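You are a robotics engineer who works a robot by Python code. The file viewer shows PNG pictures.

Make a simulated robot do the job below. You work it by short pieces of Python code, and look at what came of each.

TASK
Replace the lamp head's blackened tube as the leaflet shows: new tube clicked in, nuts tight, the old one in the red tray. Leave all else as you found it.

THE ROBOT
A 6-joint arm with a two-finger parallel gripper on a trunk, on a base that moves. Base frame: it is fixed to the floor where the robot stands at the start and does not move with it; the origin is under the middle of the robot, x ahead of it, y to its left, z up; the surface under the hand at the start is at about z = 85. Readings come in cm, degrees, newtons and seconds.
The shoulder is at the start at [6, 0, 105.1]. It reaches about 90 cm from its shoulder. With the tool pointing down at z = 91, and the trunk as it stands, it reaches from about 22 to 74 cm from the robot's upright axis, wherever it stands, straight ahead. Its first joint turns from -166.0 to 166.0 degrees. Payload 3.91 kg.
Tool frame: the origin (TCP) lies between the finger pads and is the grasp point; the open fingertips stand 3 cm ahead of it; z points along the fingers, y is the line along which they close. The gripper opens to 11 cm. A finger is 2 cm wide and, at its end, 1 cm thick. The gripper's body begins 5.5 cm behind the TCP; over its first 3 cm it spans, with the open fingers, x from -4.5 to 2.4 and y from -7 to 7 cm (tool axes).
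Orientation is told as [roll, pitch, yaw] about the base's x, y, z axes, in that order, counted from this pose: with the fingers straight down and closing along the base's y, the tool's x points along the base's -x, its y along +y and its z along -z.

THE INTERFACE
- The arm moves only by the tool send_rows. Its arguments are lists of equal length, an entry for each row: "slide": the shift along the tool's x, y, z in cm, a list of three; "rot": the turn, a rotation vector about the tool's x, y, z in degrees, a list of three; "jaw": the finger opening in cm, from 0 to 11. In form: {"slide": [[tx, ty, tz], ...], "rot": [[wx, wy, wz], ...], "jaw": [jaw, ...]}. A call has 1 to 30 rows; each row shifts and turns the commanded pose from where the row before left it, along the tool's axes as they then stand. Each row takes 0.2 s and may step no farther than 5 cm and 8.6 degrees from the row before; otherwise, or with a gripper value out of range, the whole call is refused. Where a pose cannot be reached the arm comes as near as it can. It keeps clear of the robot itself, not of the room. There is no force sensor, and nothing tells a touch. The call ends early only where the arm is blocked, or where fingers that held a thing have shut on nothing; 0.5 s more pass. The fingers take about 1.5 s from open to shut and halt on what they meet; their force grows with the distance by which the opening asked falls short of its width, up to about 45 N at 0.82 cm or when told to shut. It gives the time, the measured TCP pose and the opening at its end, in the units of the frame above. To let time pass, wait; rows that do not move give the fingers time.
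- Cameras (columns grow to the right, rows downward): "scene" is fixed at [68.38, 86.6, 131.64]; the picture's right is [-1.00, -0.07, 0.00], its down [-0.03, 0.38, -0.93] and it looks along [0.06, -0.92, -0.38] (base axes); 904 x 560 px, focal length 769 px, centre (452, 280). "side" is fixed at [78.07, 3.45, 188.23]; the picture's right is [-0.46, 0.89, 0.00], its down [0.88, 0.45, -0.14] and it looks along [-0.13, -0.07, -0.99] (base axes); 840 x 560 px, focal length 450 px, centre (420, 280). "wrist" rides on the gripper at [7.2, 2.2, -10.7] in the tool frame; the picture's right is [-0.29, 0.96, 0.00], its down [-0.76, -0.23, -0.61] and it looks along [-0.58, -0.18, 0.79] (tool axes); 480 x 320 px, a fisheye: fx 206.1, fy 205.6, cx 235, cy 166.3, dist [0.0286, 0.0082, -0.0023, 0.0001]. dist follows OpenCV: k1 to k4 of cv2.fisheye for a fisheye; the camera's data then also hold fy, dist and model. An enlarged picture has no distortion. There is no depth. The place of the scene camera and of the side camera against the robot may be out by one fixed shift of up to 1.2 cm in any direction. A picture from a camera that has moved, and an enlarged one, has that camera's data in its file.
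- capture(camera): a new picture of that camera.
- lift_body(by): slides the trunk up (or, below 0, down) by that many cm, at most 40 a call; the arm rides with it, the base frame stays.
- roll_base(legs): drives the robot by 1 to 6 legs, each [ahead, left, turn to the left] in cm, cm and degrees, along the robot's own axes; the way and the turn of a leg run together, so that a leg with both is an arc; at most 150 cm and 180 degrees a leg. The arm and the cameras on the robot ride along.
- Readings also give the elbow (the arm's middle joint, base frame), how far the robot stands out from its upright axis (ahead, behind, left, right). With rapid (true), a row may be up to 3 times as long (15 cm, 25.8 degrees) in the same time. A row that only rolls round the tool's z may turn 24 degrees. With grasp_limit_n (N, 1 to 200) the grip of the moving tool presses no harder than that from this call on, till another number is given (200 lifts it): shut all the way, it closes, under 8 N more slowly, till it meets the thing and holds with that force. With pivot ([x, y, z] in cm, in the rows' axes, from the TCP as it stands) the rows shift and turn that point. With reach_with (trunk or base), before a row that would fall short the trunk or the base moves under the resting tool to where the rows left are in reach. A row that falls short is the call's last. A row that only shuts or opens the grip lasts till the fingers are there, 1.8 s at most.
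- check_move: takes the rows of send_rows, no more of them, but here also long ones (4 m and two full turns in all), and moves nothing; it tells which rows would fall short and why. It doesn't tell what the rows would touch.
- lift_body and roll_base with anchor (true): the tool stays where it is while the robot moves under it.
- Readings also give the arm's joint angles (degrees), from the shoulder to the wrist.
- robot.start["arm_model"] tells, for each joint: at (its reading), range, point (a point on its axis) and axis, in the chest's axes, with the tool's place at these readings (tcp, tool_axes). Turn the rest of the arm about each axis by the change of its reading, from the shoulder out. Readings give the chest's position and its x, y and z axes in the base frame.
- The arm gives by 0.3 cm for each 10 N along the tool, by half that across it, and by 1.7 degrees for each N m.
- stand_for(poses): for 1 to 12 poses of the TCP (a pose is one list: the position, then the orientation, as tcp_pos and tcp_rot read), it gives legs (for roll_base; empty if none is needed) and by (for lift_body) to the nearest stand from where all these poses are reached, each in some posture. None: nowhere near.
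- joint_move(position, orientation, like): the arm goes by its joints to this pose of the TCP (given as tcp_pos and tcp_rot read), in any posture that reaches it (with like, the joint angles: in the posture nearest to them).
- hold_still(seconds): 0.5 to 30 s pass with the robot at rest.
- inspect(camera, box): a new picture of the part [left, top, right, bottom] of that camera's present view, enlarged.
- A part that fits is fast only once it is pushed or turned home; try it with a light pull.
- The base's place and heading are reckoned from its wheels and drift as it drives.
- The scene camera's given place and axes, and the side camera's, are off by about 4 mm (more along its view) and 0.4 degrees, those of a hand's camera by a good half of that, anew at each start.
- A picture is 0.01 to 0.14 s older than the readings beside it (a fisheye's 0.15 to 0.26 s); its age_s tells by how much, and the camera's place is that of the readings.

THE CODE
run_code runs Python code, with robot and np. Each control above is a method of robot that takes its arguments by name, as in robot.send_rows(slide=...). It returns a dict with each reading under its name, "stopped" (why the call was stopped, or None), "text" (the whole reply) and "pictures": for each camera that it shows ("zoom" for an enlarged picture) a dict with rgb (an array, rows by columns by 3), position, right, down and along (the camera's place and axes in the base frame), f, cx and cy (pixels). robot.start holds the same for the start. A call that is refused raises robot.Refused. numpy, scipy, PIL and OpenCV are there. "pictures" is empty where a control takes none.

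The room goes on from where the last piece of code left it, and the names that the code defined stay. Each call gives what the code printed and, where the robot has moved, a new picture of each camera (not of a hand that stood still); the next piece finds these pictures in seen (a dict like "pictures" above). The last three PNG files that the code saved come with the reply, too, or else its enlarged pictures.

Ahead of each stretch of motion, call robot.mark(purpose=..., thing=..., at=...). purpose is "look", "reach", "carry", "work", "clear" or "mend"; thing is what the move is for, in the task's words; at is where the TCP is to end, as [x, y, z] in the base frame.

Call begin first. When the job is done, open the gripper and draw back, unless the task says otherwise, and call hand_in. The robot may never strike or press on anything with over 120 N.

Request:
begin()

```text
The code runs in /workdir/runs/start0.
time_s: 0.0
tcp_pos: [33.97, -29.57, 109.19]
tcp_rot: [0.0, 0.0, -0.1]
width: 10.99
joint angles: [46.6, 18.5, 0.0, 85.2, 0.0, 76.3, -46.6]
elbow: [12.2, -6.49, 140.86]
trunk travel left (down, up): [-49.1, 9.9]
robot x, y, heading: [0.24, 0.14, 0.2]
stands out: [39.4, 29.6, 29.6, 36.5]
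chest position: [0.11, -0.06, 105.16]
chest axes: [[1.0, 0.0, -0.0003], [0.0, 1.0, 0.0001], [0.0003, -0.0001, 1.0]]
at 0 s; pictures: scene, wrist, side
```

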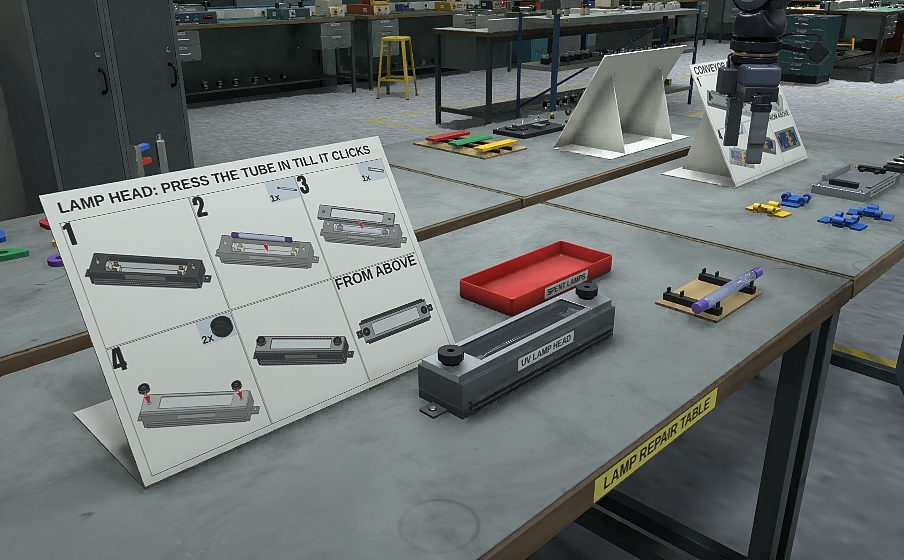

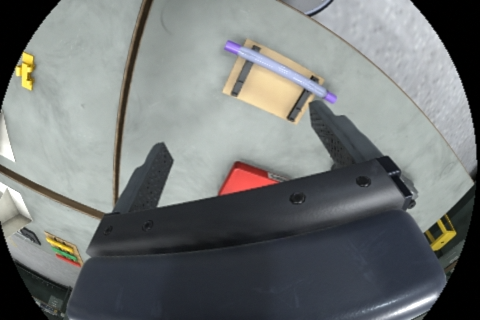

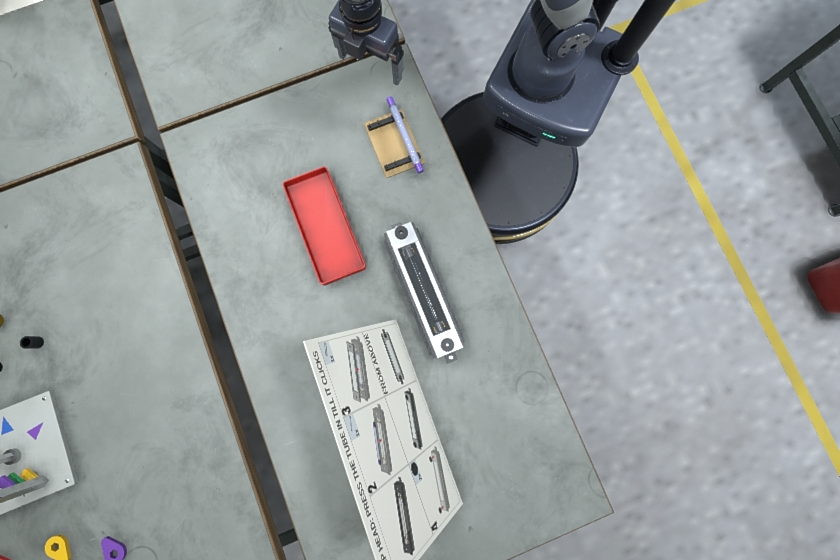

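```python
from PIL import Image
import json
def sv(p,name):
    Image.fromarray(np.asarray(p['rgb']).astype(np.uint8)).save(name)
def zoom(cam,box,name=None):
    r=robot.inspect(camera=cam,box=box)
    p=r['pictures']['zoom']
    if name: sv(p,name)
    return p
print(robot.start.keys())
print(robot.start['arm_model'])
p=zoom('scene',[40,130,260,330],'a.png')
print({k:v for k,v in p.items() if k!='rgb'},p['rgb'].shape)
p=zoom('scene',[200,130,440,310],'b.png')
p=zoom('scene',[90,270,450,470],'c.png')
```

```text
dict_keys(['stopped', 'text', 'time_s', 'tcp_pos', 'tcp_rot', 'width', 'joint angles', 'elbow', 'trunk travel left (down, up)', 'robot x, y, heading', 'stands out', 'chest position', 'chest axes', 'pictures', 'arm_model'])
{'at': [46.59, 18.53, 0.0, 85.19, 0.0, 76.28, -46.58], 'range': [[-164.0, 164.0], [-84.0, 118.0], [0.0, 0.0], [2.0, 152.0], [-164.0, 164.0], [-115.0, 115.0], [-172.0, 172.0]], 'point': [[5.98, 0.01, -16.55], [5.97, 0.01, 0.02], [8.35, -2.51, 10.37], [11.96, -6.32, 35.49], [18.65, -13.39, 30.02], [33.9, -29.51, 24.61], [33.91, -29.51, 17.61]], 'axis': [[0.0003, -0.0001, -1.0], [0.7264, 0.6873, 0.0001], [0.0, 0.0, 0.0], [0.7264, 0.6873, 0.0001], [0.6677, -0.7057, -0.2369], [0.7264, 0.6873, 0.0], [0.0002, -0.0002, -1.0]], 'slides': [False, False, False, False, False, False, False], 'tcp': [33.91, -29.52, 4.11], 'tool_axes': [[-1.0, 0.0001, -0.0002], [0.0001, 1.0, -0.0002], [0.0002, -0.0002, -1.0]]}
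{'position': array([ 68.38,  86.6 , 131.64]), 'right': array([-0.9978, -0.067 ,  0.    ]), 'down': array([-0.0253,  0.3767, -0.926 ]), 'along': array([ 0.0621, -0.9239, -0.3776]), 'f': 2154.0, 'cx': 1265.6, 'cy': 420.0, 'age_s': 0.051} (560, 904, 3)
at 0 s; pictures: a.png, b.png, c.png
```

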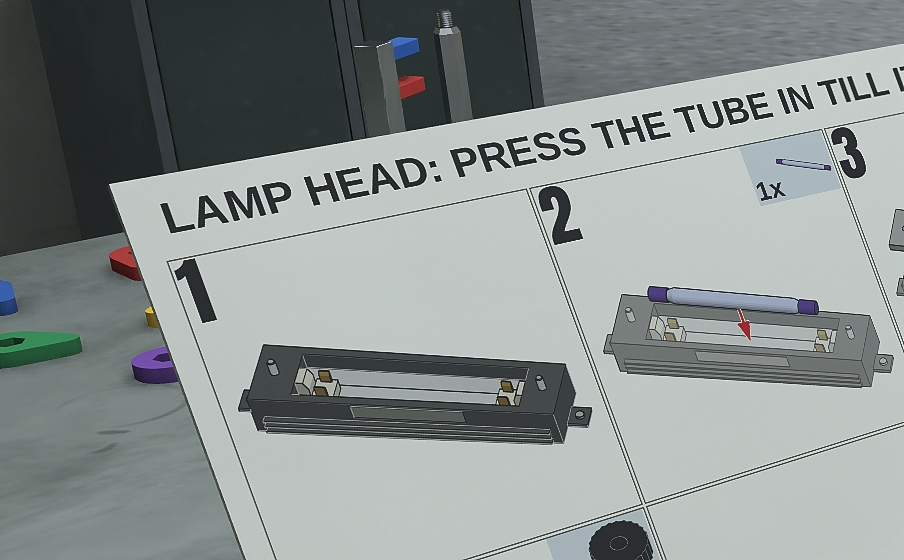

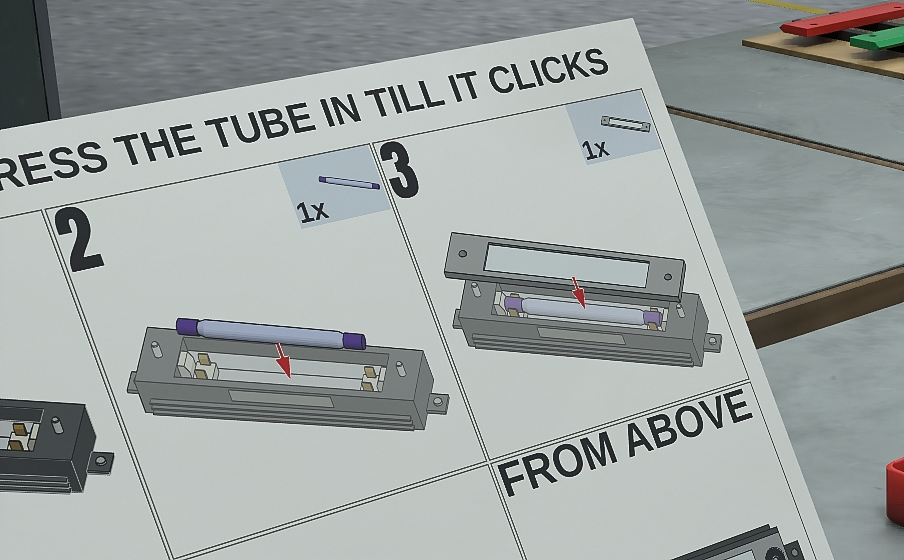

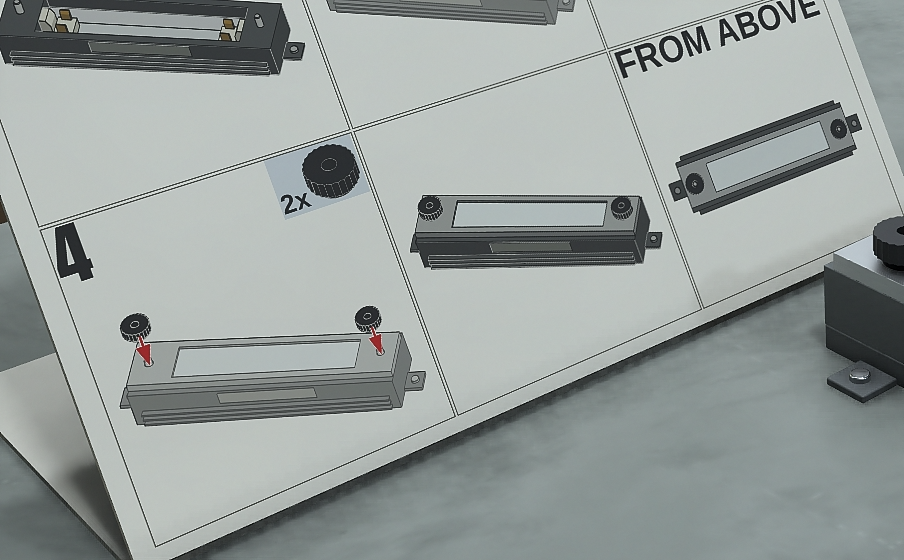

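```python
Z={}
Z['s_head']=zoom('scene',[405,270,635,425],'a.png')
Z['t_head']=zoom('side',[340,210,520,370],'b.png')
Z['t_tube']=zoom('side',[345,88,445,188],'c.png')
```

```text
at 0 s; pictures: a.png, b.png, c.png
```

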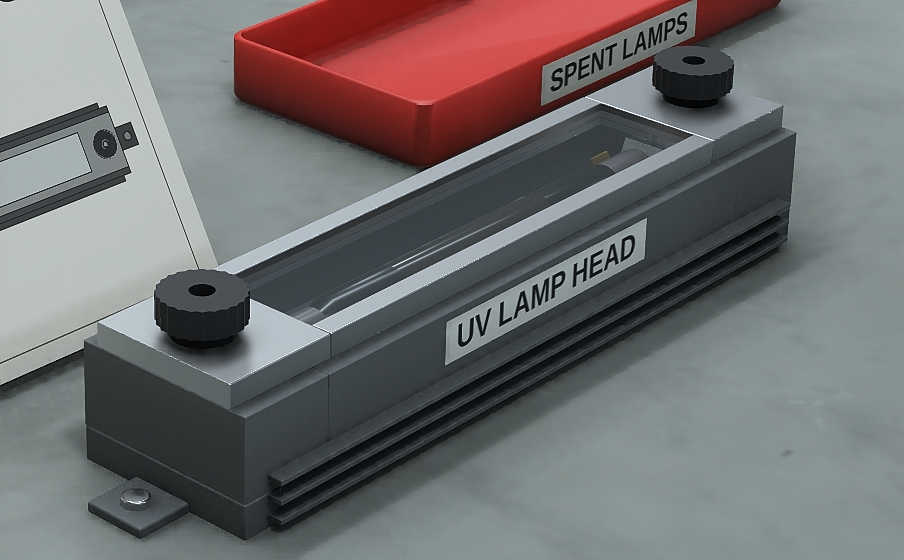

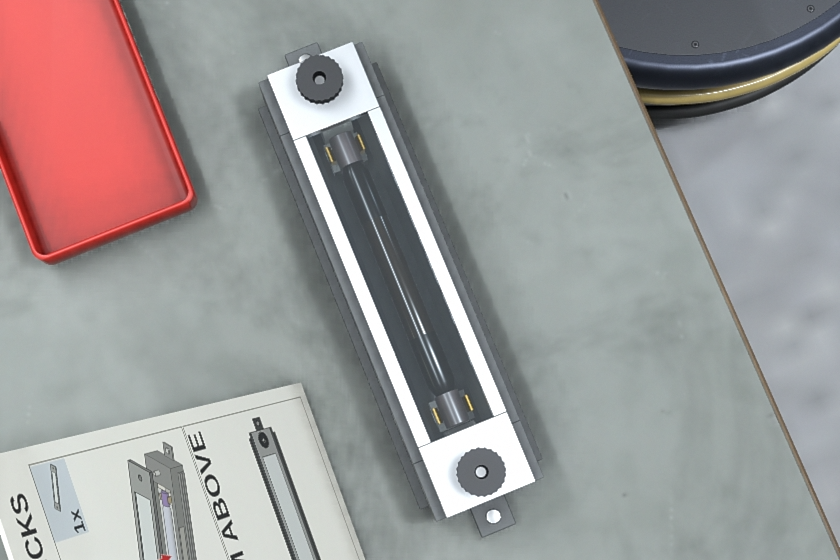

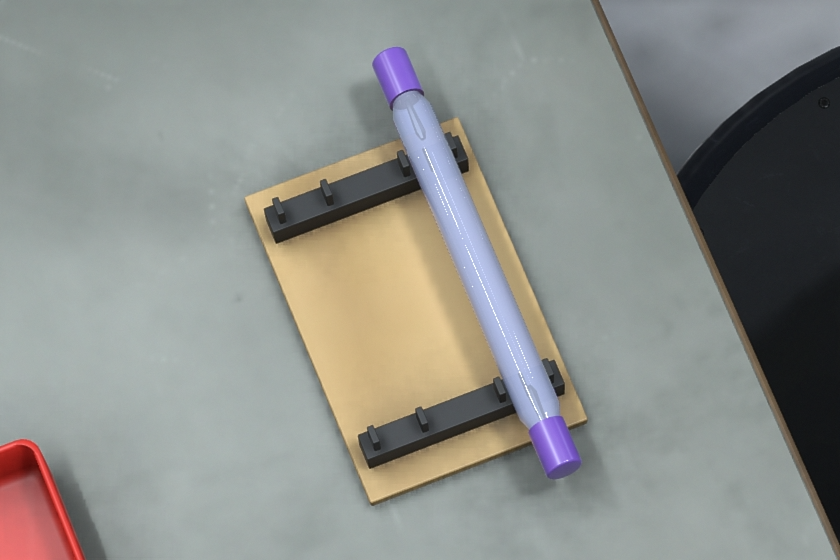

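```python
Z['s_n1']=zoom('scene',[410,330,510,423],'a.png')
Z['s_n2']=zoom('scene',[540,260,640,353],'b.png')
Z['s_tube']=zoom('scene',[640,245,790,338],'c.png')
```

```text
at 0 s; pictures: a.png, b.png, c.png
```

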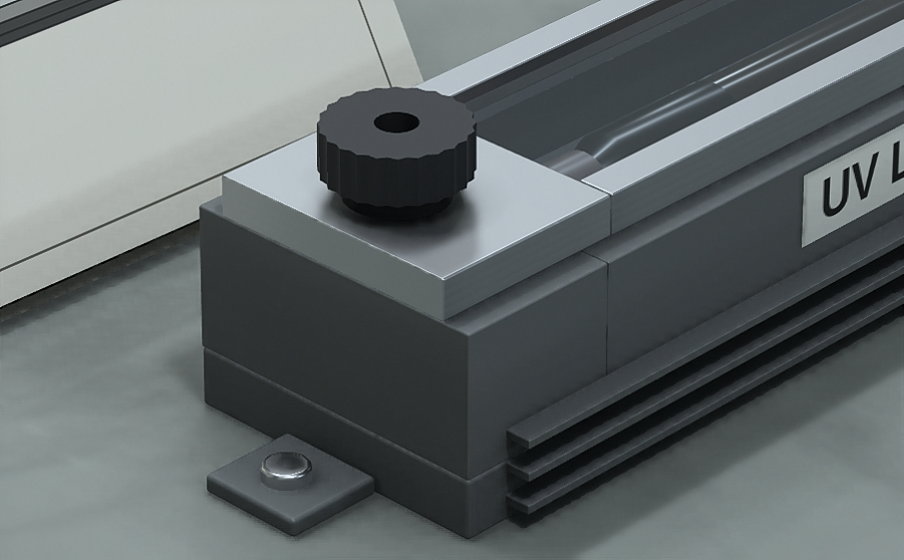

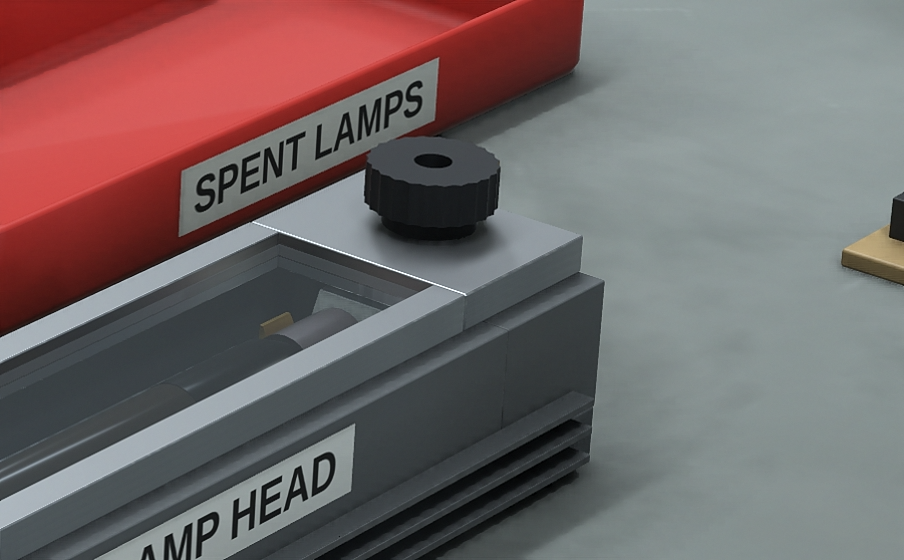

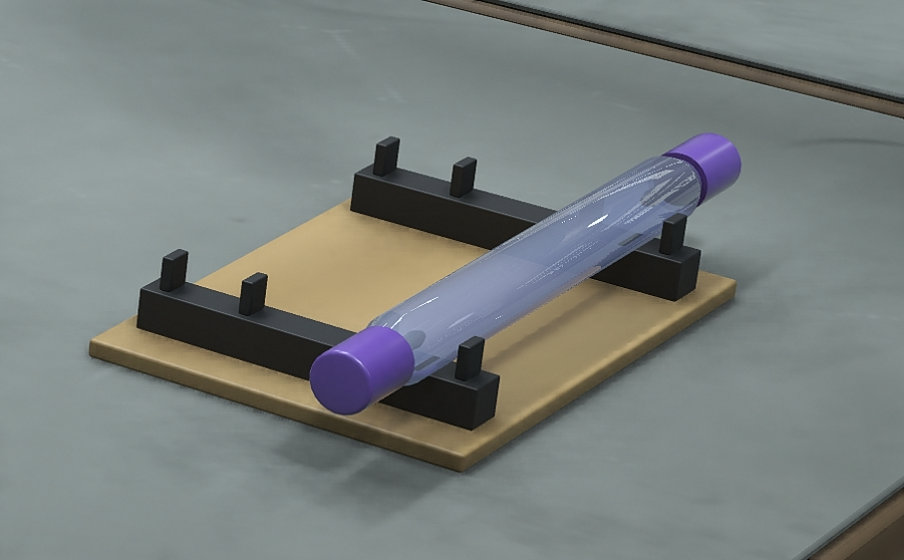

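```python
Z['t_n1']=zoom('side',[390,285,490,378],'a.png')
Z['t_n2']=zoom('side',[360,205,460,298],'b.png')
Z['s_l']=zoom('scene',[80,235,220,310],'c.png')
```

```text
at 0 s; pictures: a.png, b.png, c.png
```

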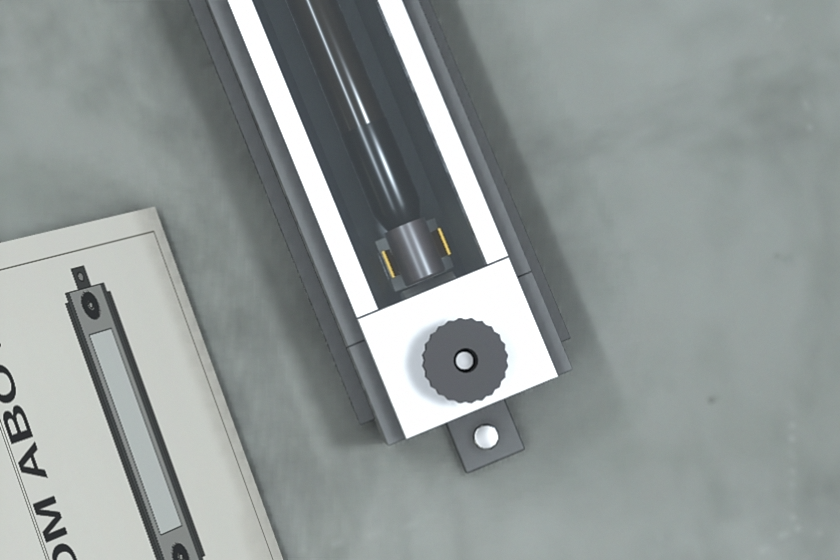

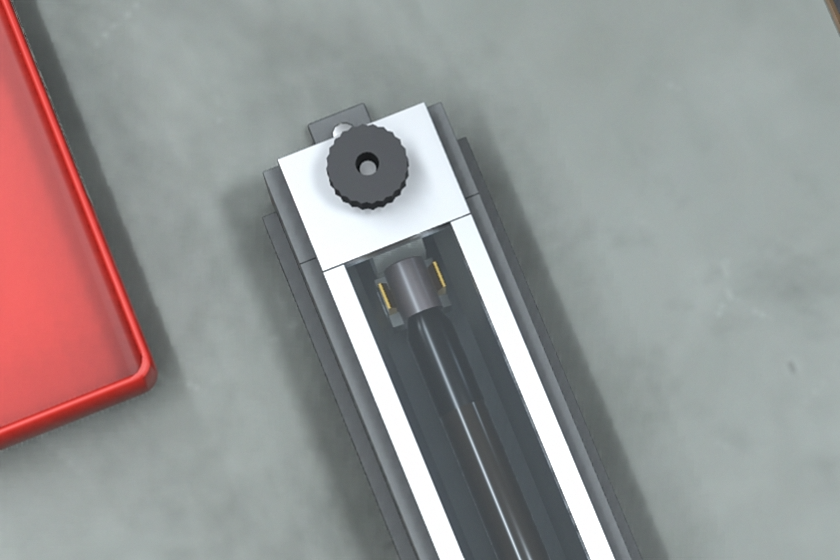

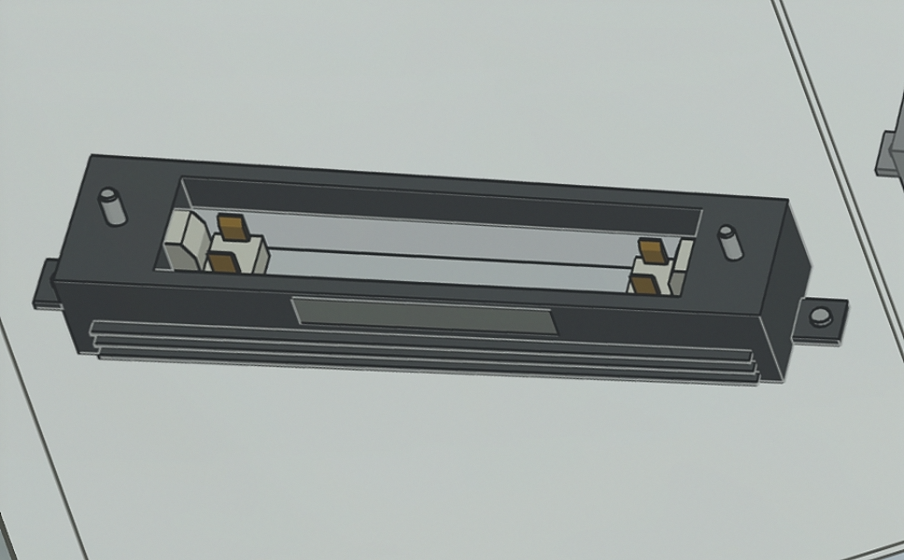

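```python
def ray(p,u,v):
    d=np.array(p['along'])+np.array(p['right'])*(u-p['cx'])/p['f']+np.array(p['down'])*(v-p['cy'])/p.get('fy',p['f'])
    return np.array(p['position'],float),d/np.linalg.norm(d)
def tri(*rs):
    A=np.zeros((3,3));b=np.zeros(3)
    for o,d in rs:
        M=np.eye(3)-np.outer(d,d);A+=M;b+=M@o
    x=np.linalg.solve(A,b)
    return x,[ (np.eye(3)-np.outer(d,d))@(x-o) for o,d in rs]
def onz(r,z):
    o,d=r;return o+d*(z-o[2])/d[2]
def proj(p,X):
    d=np.array(X)-np.array(p['position'])
    z=d@np.array(p['along'])
    return np.array([p['cx']+p['f']*(d@np.array(p['right']))/z,p['cy']+p.get('fy',p['f'])*(d@np.array(p['down']))/z])
np.set_printoptions(precision=2,suppress=True)
def T(name,a,pa,b,pb):
    x,e=tri(ray(Z[a],*pa),ray(Z[b],*pb));print(name,x,e[0]);return x
n1=T('nut1 top','s_n1',(396.5,122),'t_n1',(465.5,360))
n2=T('nut2 top','s_n2',(433,160.5),'t_n2',(367.5,164))
c1=T('cover c1','s_n1',(443,279),'t_n1',(558,376))
c2=T('cover c2','s_n1',(223,176),'t_n1',(406,438))
c3=T('cover c3','s_n2',(582,236),'t_n2',(424,102))
T('cover seam','s_n1',(611,195),'t_n1',(509,257))
T('cover seam2','s_n2',(466,295),'t_n2',(470,213))
T('cover seam2b','s_n2',(254,222),'t_n2',(324,271))
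T('body c1','s_n1',(469,335),'t_n1',(571,370))
T('body c2','s_n1',(200,207),'t_n1',(390,444))
T('screw','s_n1',(287,462),'t_n1',(486,436))
T('tab c','s_n1',(293,521),'t_n1',(524,449))
T('tab c','s_n1',(207,477),'t_n1',(467,472))
T('board','s_tube',(463,459),'t_tube',(587,420))
T('board','s_tube',(90,342),'t_tube',(372,501))
T('board','s_tube',(736,281),'t_tube',(458,118))
T('tube end','s_tube',(340,382),'t_tube',(564,468))
print(np.linalg.norm(n1-n2),np.degrees(np.arctan2(*(n1-n2)[[1,0]])))
print(np.linalg.norm(c1-c2),np.linalg.norm(c1-c3))
print({k:v for k,v in robot.start['pictures']['wrist'].items() if k!='rgb'})
```

```text
nut1 top [74.54  8.59 91.05] [ 0.77  0.06 -0.02]
nut2 top [ 57.2  -11.6   90.89] [ 0.72 -0.03 -0.14]
cover c1 [73.47 11.9  89.55] [ 0.78  0.06 -0.03]
cover c2 [77.94  8.01 89.48] [0.78 0.08 0.01]
cover c3 [ 53.79 -11.05  89.35] [ 0.71 -0.04 -0.16]
cover seam [70.46  8.43 89.53] [ 0.78  0.04 -0.05]
cover seam2 [56.78 -7.55 89.38] [ 0.74 -0.03 -0.15]
cover seam2b [ 61.21 -11.39  89.36] [ 0.76 -0.01 -0.12]
body c1 [72.99 12.3  88.62] [ 0.81  0.06 -0.03]
body c2 [78.42  7.63 88.59] [0.76 0.08 0.01]
screw [76.51 10.87 84.91] [ 0.8   0.08 -0.  ]
tab c [76.27 12.38 84.57] [ 0.81  0.08 -0.  ]
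tab c [78.03 10.85 84.52] [0.79 0.09 0.01]
board [ 37.96 -15.47  84.39] [ 0.69 -0.1  -0.24]
board [ 45.5  -22.07  84.34] [ 0.66 -0.06 -0.19]
board [ 28.16 -26.92  84.39] [ 0.64 -0.12 -0.27]
tube end [ 41.16 -14.98  86.54] [ 0.66 -0.08 -0.22]
26.616905497261634 49.34530250985427
5.927310559063599 30.22721289911325
{'position': array([ 26.81, -27.31, 119.8 ]), 'right': array([0.29, 0.96, 0.  ]), 'down': array([ 0.76, -0.23,  0.61]), 'along': array([ 0.58, -0.18, -0.8 ]), 'f': 206.1, 'cx': 235.0, 'cy': 166.3, 'fy': 205.6, 'dist': array([ 0.03,  0.01, -0.  ,  0.  ]), 'model': 'fisheye', 'age_s': 0.174}
at 0 s; pictures: none, as the robot has not moved
```

```python
Z['s_g0']=zoom('scene',[690,50,830,180],'a.png')
Z['t_g0']=zoom('side',[320,0,420,95],'b.png')
Z['w_0']=zoom('wrist',[205,20,355,140],'c.png')
print({k:v for k,v in Z['w_0'].items() if k!='rgb'},Z['w_0']['rgb'].shape)
```

```text
{'position': array([ 26.81, -27.31, 119.8 ]), 'right': array([0.29, 0.96, 0.  ]), 'down': array([ 0.76, -0.23,  0.61]), 'along': array([ 0.58, -0.18, -0.8 ]), 'f': 497.7, 'cx': 86.5, 'cy': 512.4, 'age_s': 0.174} (480, 480, 3)
at 0 s; pictures: a.png, b.png, c.png
```

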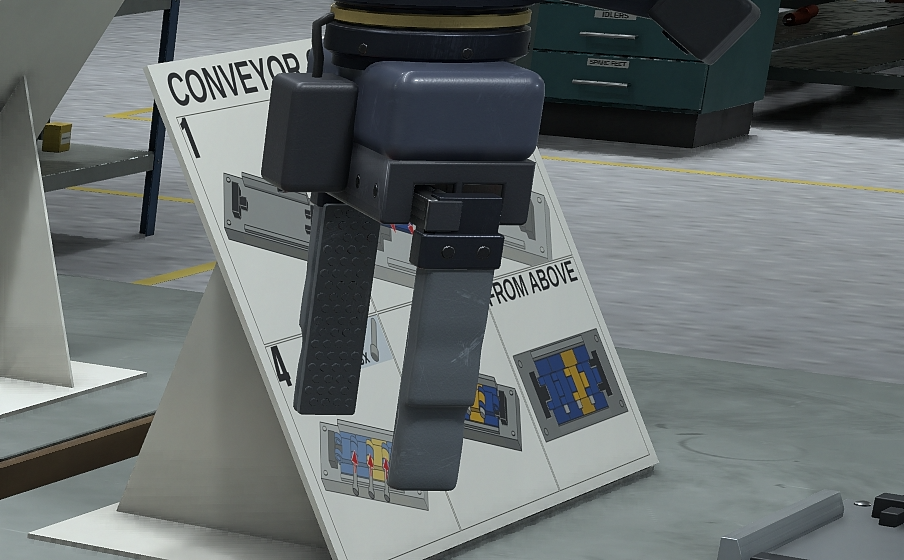

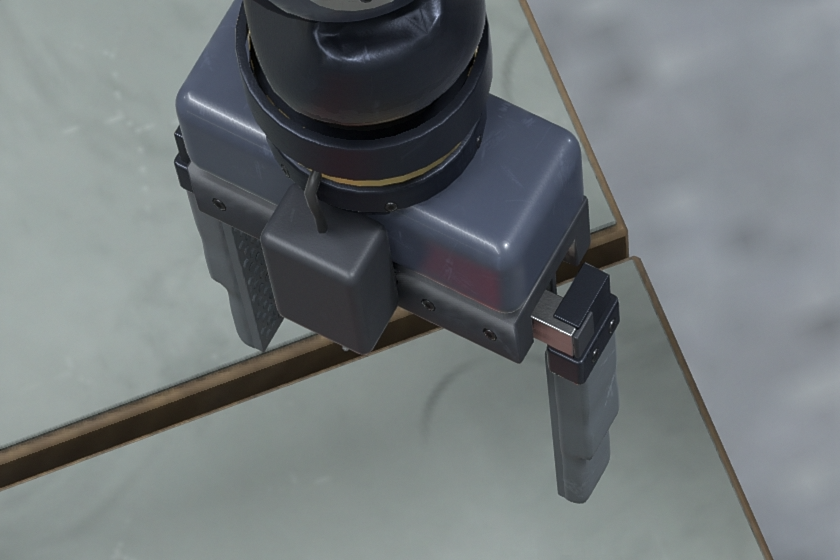

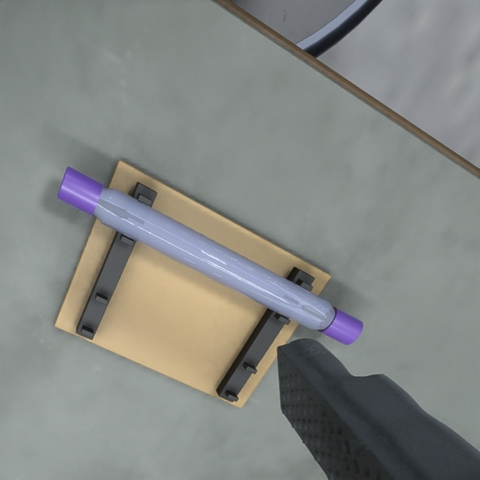

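```python
np.set_printoptions(precision=3,suppress=True)
tcp=np.array(robot.start['tcp_pos'])
for k in ['s_g0','t_g0','w_0']:
    print(k)
    for dy in (6.5,5.5,-5.5,-6.5):
        print(dy,[proj(Z[k],tcp+[dx,dy,-3]) for dx in (1,-1)])
print({k:v for k,v in Z['w_0'].items() if k!='rgb'})
for nm,a,b,c in [('b1',(463,459),(587,420),(331,276)),('b2',(90,342),(372,501),(241,408)),('b3',(736,281),(458,118),(120,159.5)),('b4',None,(245,198),(54.5,325))]:
    print(nm,'w+t',tri(ray(Z['t_tube'],*b),ray(Z['w_0'],*c)))
    if a: print(nm,'w+s',tri(ray(Z['s_tube'],*a),ray(Z['w_0'],*c)))
```

```text
s_g0
6.5 [array([363.716, 476.307]), array([425.951, 477.262])]
5.5 [array([355.316, 469.266]), array([417.016, 470.205])]
-5.5 [array([271.452, 398.972]), array([327.832, 399.758])]
-6.5 [array([264.527, 393.168]), array([320.469, 393.942])]
t_g0
6.5 [array([600.465, 504.206]), array([628.23 , 454.865])]
5.5 [array([573.903, 491.449]), array([601.723, 442.181])]
-5.5 [array([284.294, 352.36 ]), array([312.714, 303.884])]
-6.5 [array([258.198, 339.827]), array([286.671, 291.422])]
w_0
6.5 [array([302.421, 410.383]), array([299.543, 346.247])]
5.5 [array([268.11 , 419.285]), array([262.387, 356.714])]
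-5.5 [array([-62.131, 504.967]), array([-91.471, 456.404])]
-6.5 [array([-88.439, 511.792]), array([-119.371,  464.264])]
{'position': array([ 26.81, -27.31, 119.8 ]), 'right': array([0.291, 0.957, 0.001]), 'down': array([ 0.76 , -0.232,  0.607]), 'along': array([ 0.581, -0.176, -0.795]), 'f': 497.7, 'cx': 86.5, 'cy': 512.4, 'age_s': 0.174}
b1 w+t (array([ 38.703, -14.914,  85.279]), [array([-0.356,  0.457,  0.051]), array([ 0.356, -0.457, -0.051])])
b1 w+s (array([ 37.992, -14.313,  85.254]), [array([ 0.357, -0.14 ,  0.067]), array([-0.357,  0.14 , -0.067])])
b2 w+t (array([ 46.266, -21.408,  85.181]), [array([-0.231,  0.463, -0.043]), array([ 0.231, -0.463,  0.043])])
b2 w+s (array([ 45.494, -20.847,  85.273]), [array([ 0.369, -0.156,  0.176]), array([-0.369,  0.156, -0.176])])
b3 w+t (array([ 28.861, -26.309,  84.926]), [array([-0.317,  0.494,  0.005]), array([ 0.317, -0.494, -0.005])])
b3 w+s (array([ 28.24 , -25.716,  85.158]), [array([ 0.292, -0.109,  0.01 ]), array([-0.292,  0.109, -0.01 ])])
b4 w+t (array([ 36.479, -32.974,  84.516]), [array([-0.144,  0.461, -0.106]), array([ 0.144, -0.461,  0.106])])
at 0 s; pictures: none, as the robot has not moved
```

```python
from scipy.spatial.transform import Rotation as Rot
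S0=robot.start['pictures']
a=np.radians(49.35);U=np.array([np.cos(a),np.sin(a),0]);N=np.array([np.sin(a),-np.cos(a),0])
def un(x): return np.array([x@U,x@N,x[2]])
for nm,px,z in [('edge0',(412,57),84),('edge1',(613,512),84),('tray',(284,182),86.5),('tray',(326,167),86.5),('tray',(366,268),86.5),('tray',(322,285),86.5),('leaf',(397,320),84),('leaf',(463,503),84)]:
    x=onz(ray(S0['side'],*px),z);print(nm,x,un(x))
x,e=tri(ray(S0['side'],303,340),ray(S0['scene'],378,136));print('leaf top',x,un(x))
print(un(n1),un(n2))
print(robot.stand_for(poses=[[74.5,9.5,93.5,0,0,49],[74.5,9.5,104,0,0,49],[57,-11,93.5,0,0,49],[35,-21,89,0,0,49],[66,-22,89,0,0,49]]))
Z['t_base']=zoom('side',[420,0,720,330],'a.png')
Z['s_base']=zoom('scene',[600,280,904,560],'b.png')
Z['s_l4']=zoom('scene',[125,310,270,440],'c.png')
```

```text
edge0 [ 15.133 -31.289  84.   ] [-13.881  31.865  84.   ]
edge1 [90.765 57.295 84.   ] [102.597  31.54   84.   ]
tray [ 58.95  -42.497  86.5  ] [ 6.16 72.41 86.5 ]
tray [ 51.165 -35.495  86.5  ] [ 6.401 61.942 86.5  ]
tray [ 68.201 -15.569  86.5  ] [32.616 61.887 86.5  ]
tray [ 76.264 -22.622  86.5  ] [32.518 72.598 86.5  ]
leaf [75.407 -3.9   84.   ] [46.164 59.752 84.   ]
leaf [104.087  27.442  84.   ] [88.627 61.095 84.   ]
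leaf top [ 85.782 -14.785 110.707] [ 44.664  74.714 110.707]
[55.078 50.955 91.052] [28.461 50.952 90.894]
{'stopped': None, 'text': 'legs: [[15.0, 7.5, 0.0]]\nby: 0.0', 'legs': [[15.0, 7.5, 0.0]], 'by': 0.0, 'pictures': {}}
at 0 s; pictures: scene, wrist, side, a.png, b.png, c.png
```

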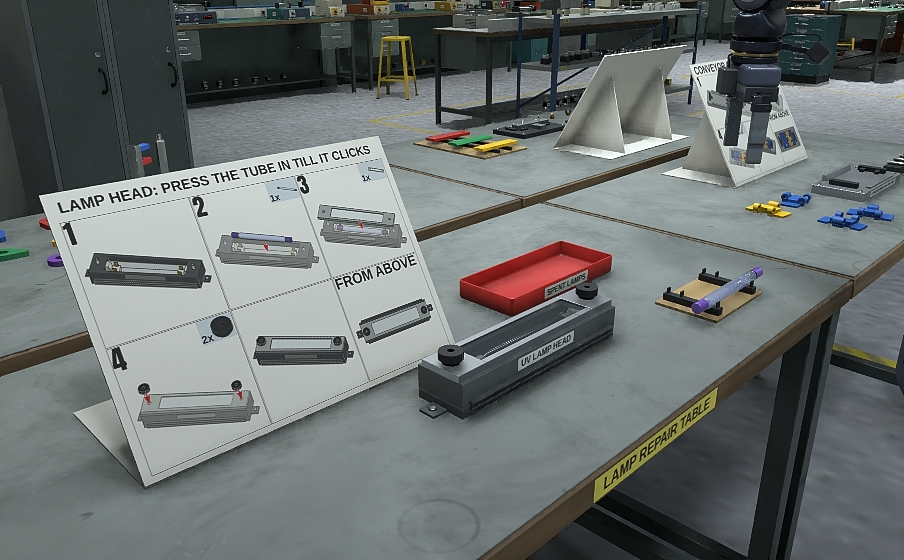

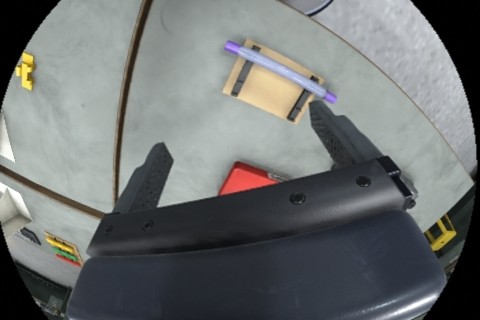

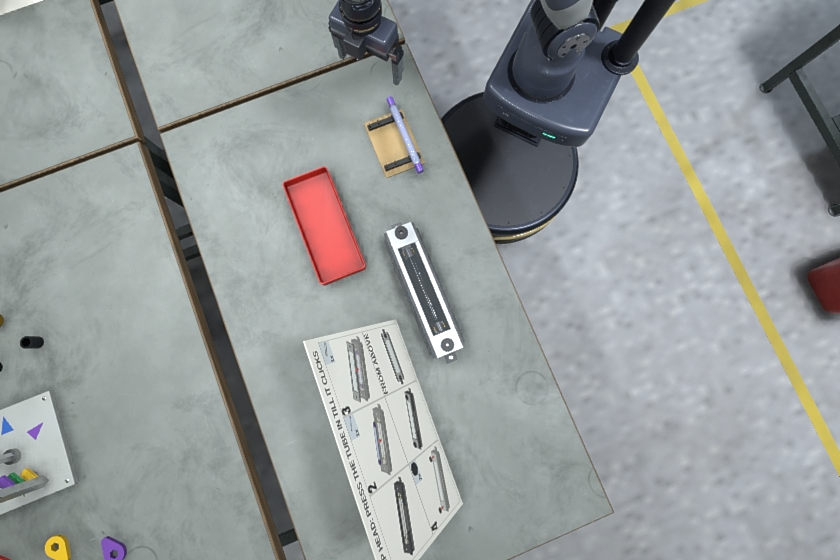

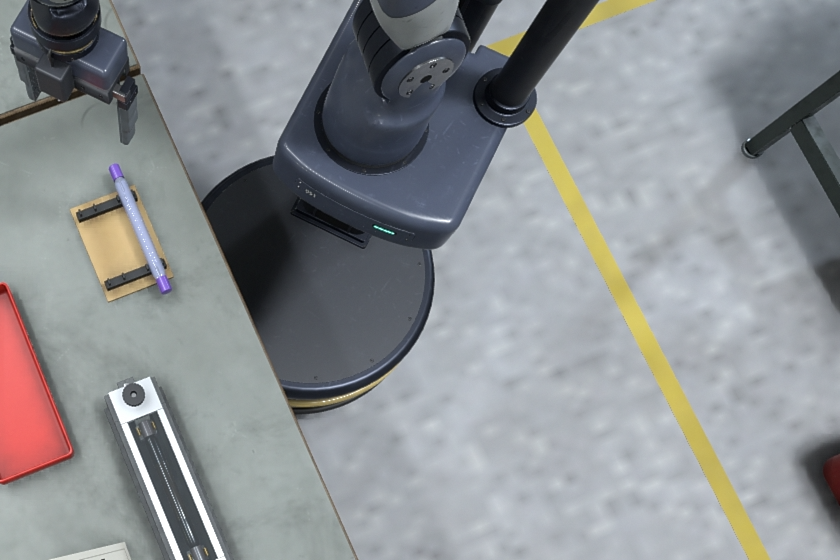

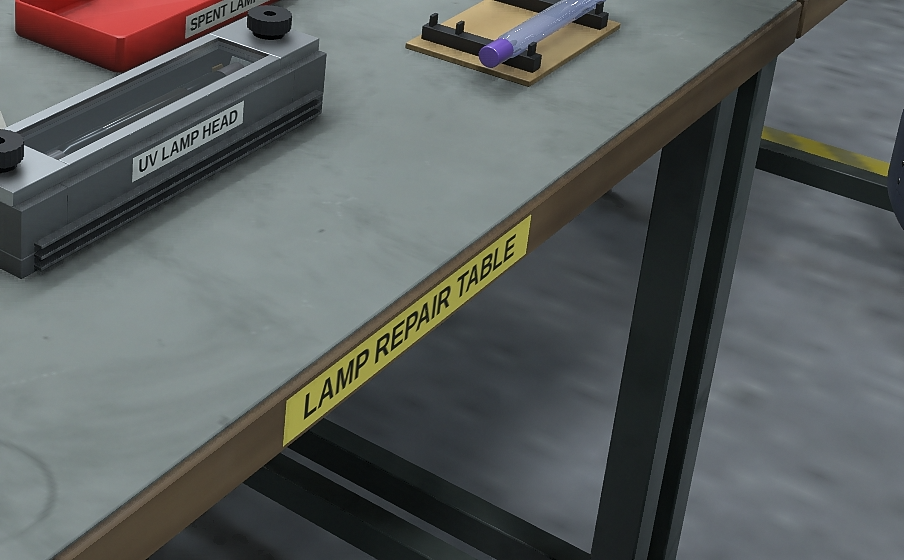

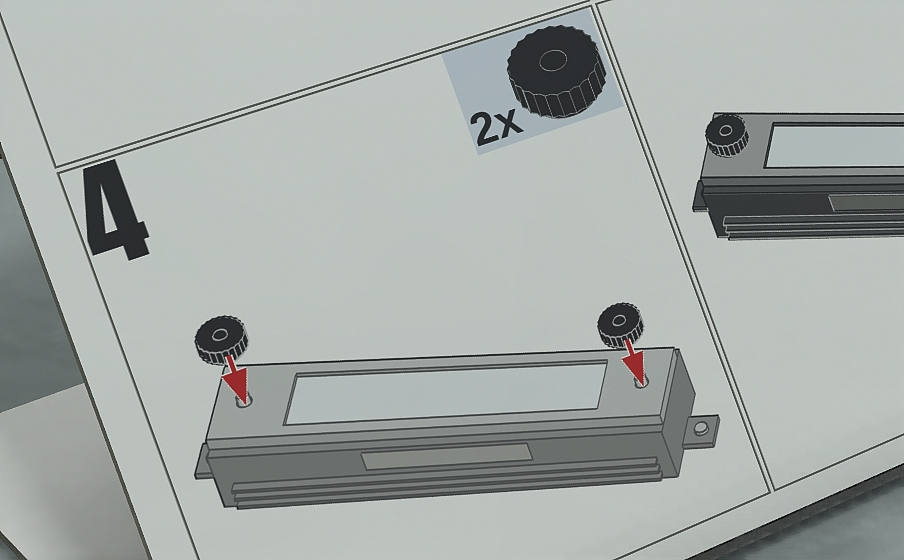

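```python
robot.mark(purpose="reach",thing="lamp head's nuts",at=[48.3,-12.9,109.2])
r=robot.roll_base(legs=[[14.3,16.7,0]])
print(r['text'])
last=r
```

```text
time_s: 1.9
tcp_pos: [48.38, -12.79, 109.28]
tcp_rot: [0.0, 0.0, -0.2]
width: 10.99
joint angles: [46.6, 18.5, 0.0, 85.2, 0.0, 76.3, -46.6]
elbow: [26.57, 10.32, 140.23]
trunk travel left (down, up): [-49.1, 9.9]
robot x, y, heading: [14.23, 16.68, 0.2]
stands out: [39.4, 29.6, 29.6, 36.5]
chest position: [14.28, 16.73, 105.08]
chest axes: [[1.0, -0.0009, -0.0003], [0.0009, 1.0, 0.0001], [0.0003, -0.0001, 1.0]]
at 2 s; pictures: scene, wrist, side
```

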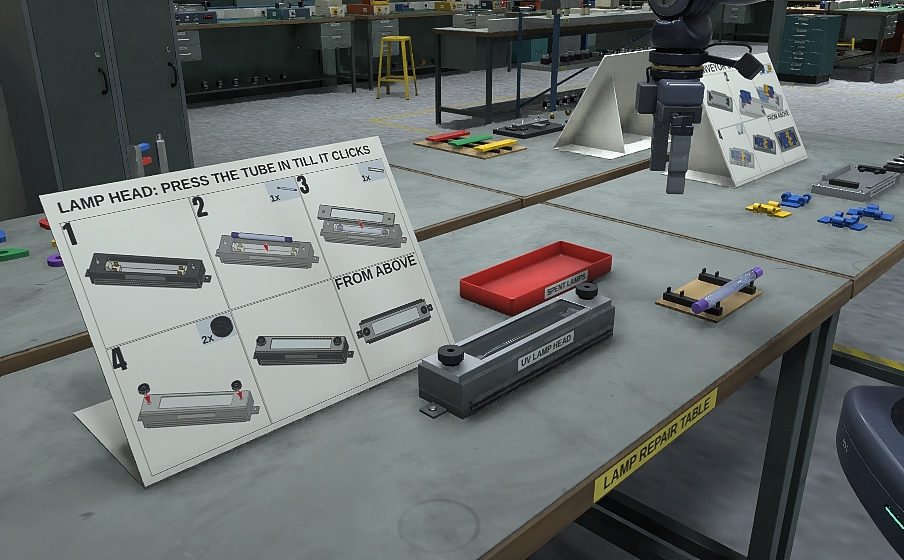

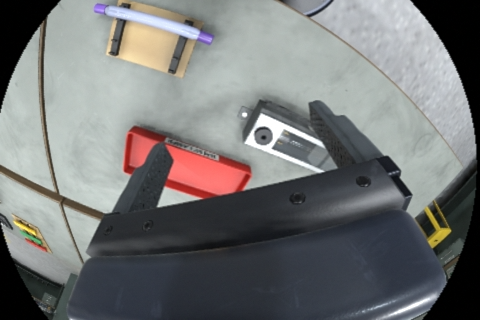

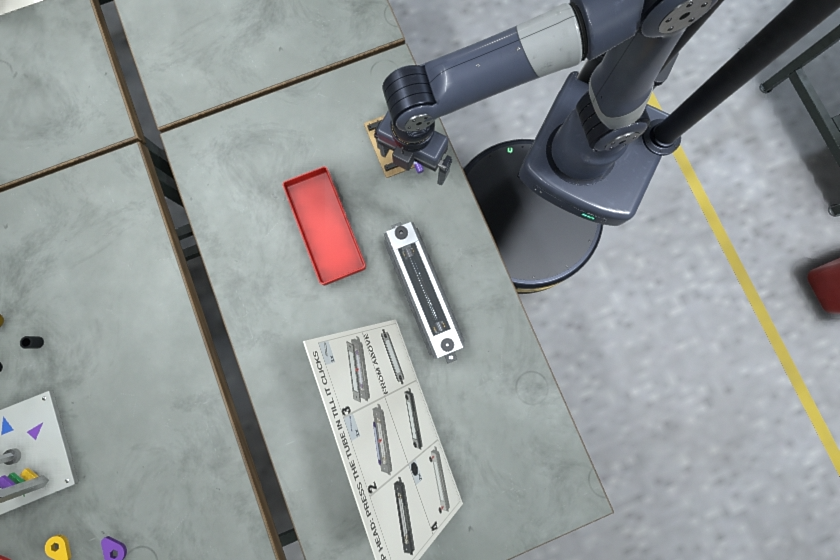

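```python
def svx(p,name,k=2):
    im=Image.fromarray(np.asarray(p['rgb']).astype(np.uint8));im.resize((im.width*k,im.height*k),Image.BICUBIC).save(name)
def wz(box,name,key):
    p=zoom('wrist',box);svx(p,name);q=dict(p)
    for k in('f','cx','cy'):q[k]=p[k]*2
    q['tcp']=np.array(last['tcp_pos']);q['rot']=np.array(last['tcp_rot'])
    Z[key]=q;return q
Z['s_g1']=zoom('scene',[620,105,720,198],'a.png')
Z['t_g1']=zoom('side',[370,105,470,198],'b.png')
wz([232,88,322,178],'c.png','w_1')
tcp1=np.array(last['tcp_pos'])
for k in ['s_g1','t_g1','w_1']:
    print(k)
    for dy in (6.5,5.5,-5.5,-6.5):
        print(dy,[proj(Z[k],tcp1+[dx,dy,-3]) for dx in (1,-1)])
```

```text
s_g1
6.5 [array([377.396, 511.614]), array([477.276, 513.39 ])]
5.5 [array([368.635, 498.538]), array([467.532, 500.279])]
-5.5 [array([282.412, 369.846]), array([371.652, 371.267])]
-6.5 [array([275.392, 359.368]), array([363.846, 360.764])]
t_g1
6.5 [array([562.764, 484.9  ]), array([591.355, 430.931])]
5.5 [array([534.472, 470.946]), array([563.125, 417.06 ])]
-5.5 [array([226.102, 318.852]), array([255.424, 265.863])]
-6.5 [array([198.324, 305.151]), array([227.706, 252.243])]
w_1
6.5 [array([923.608, 451.978]), array([914.692, 197.809])]
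5.5 [array([786.244, 487.319]), array([765.885, 239.399])]
-5.5 [array([-534.155,  827.03 ]), array([-649.292,  634.926])]
-6.5 [array([-639.206,  854.058]), array([-760.714,  666.067])]
at 2 s; pictures: a.png, b.png, c.png
```

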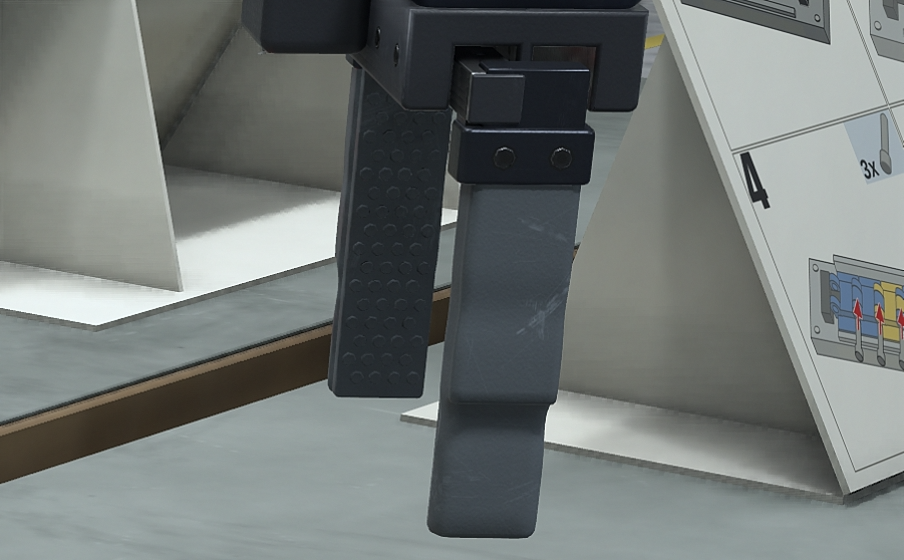

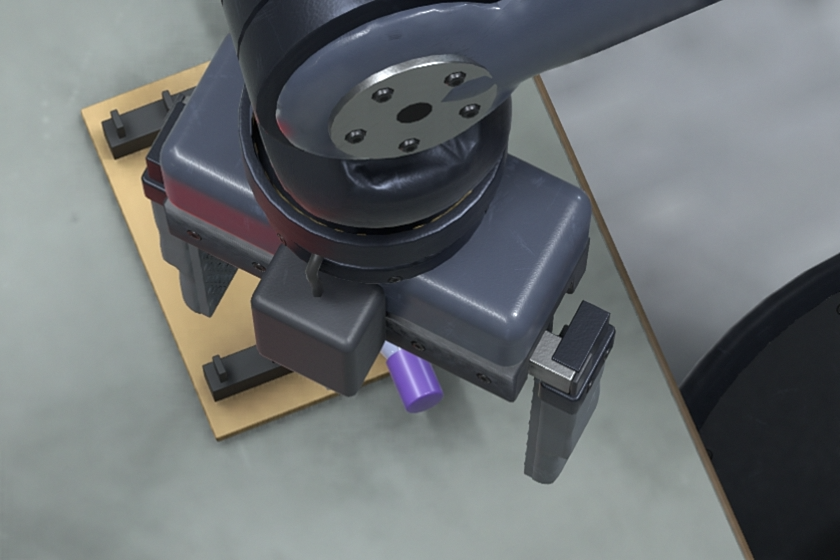

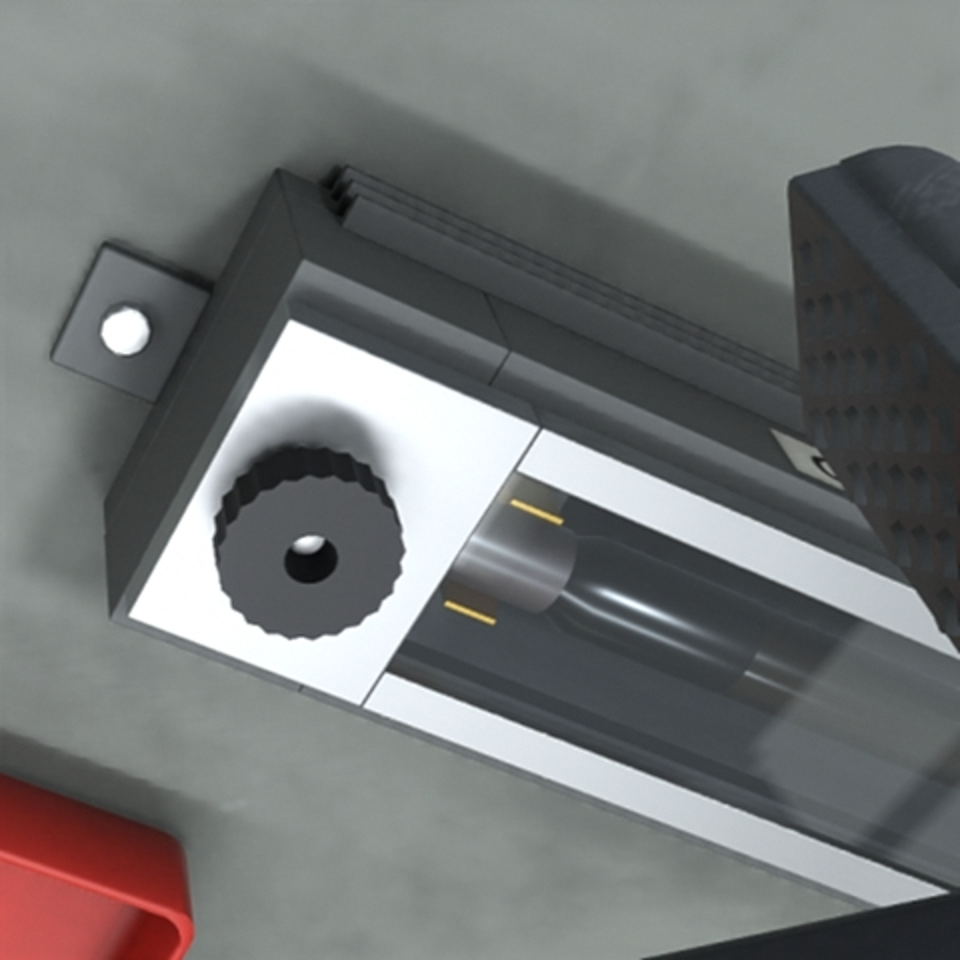

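```python
wz([90,0,220,90],'a.png','w_1b')
wz([110,100,260,220],'b.png','w_1c')
Z['t_tray']=zoom('side',[270,160,380,290],'c.png')
```

```text
at 2 s; pictures: a.png, b.png, c.png
```

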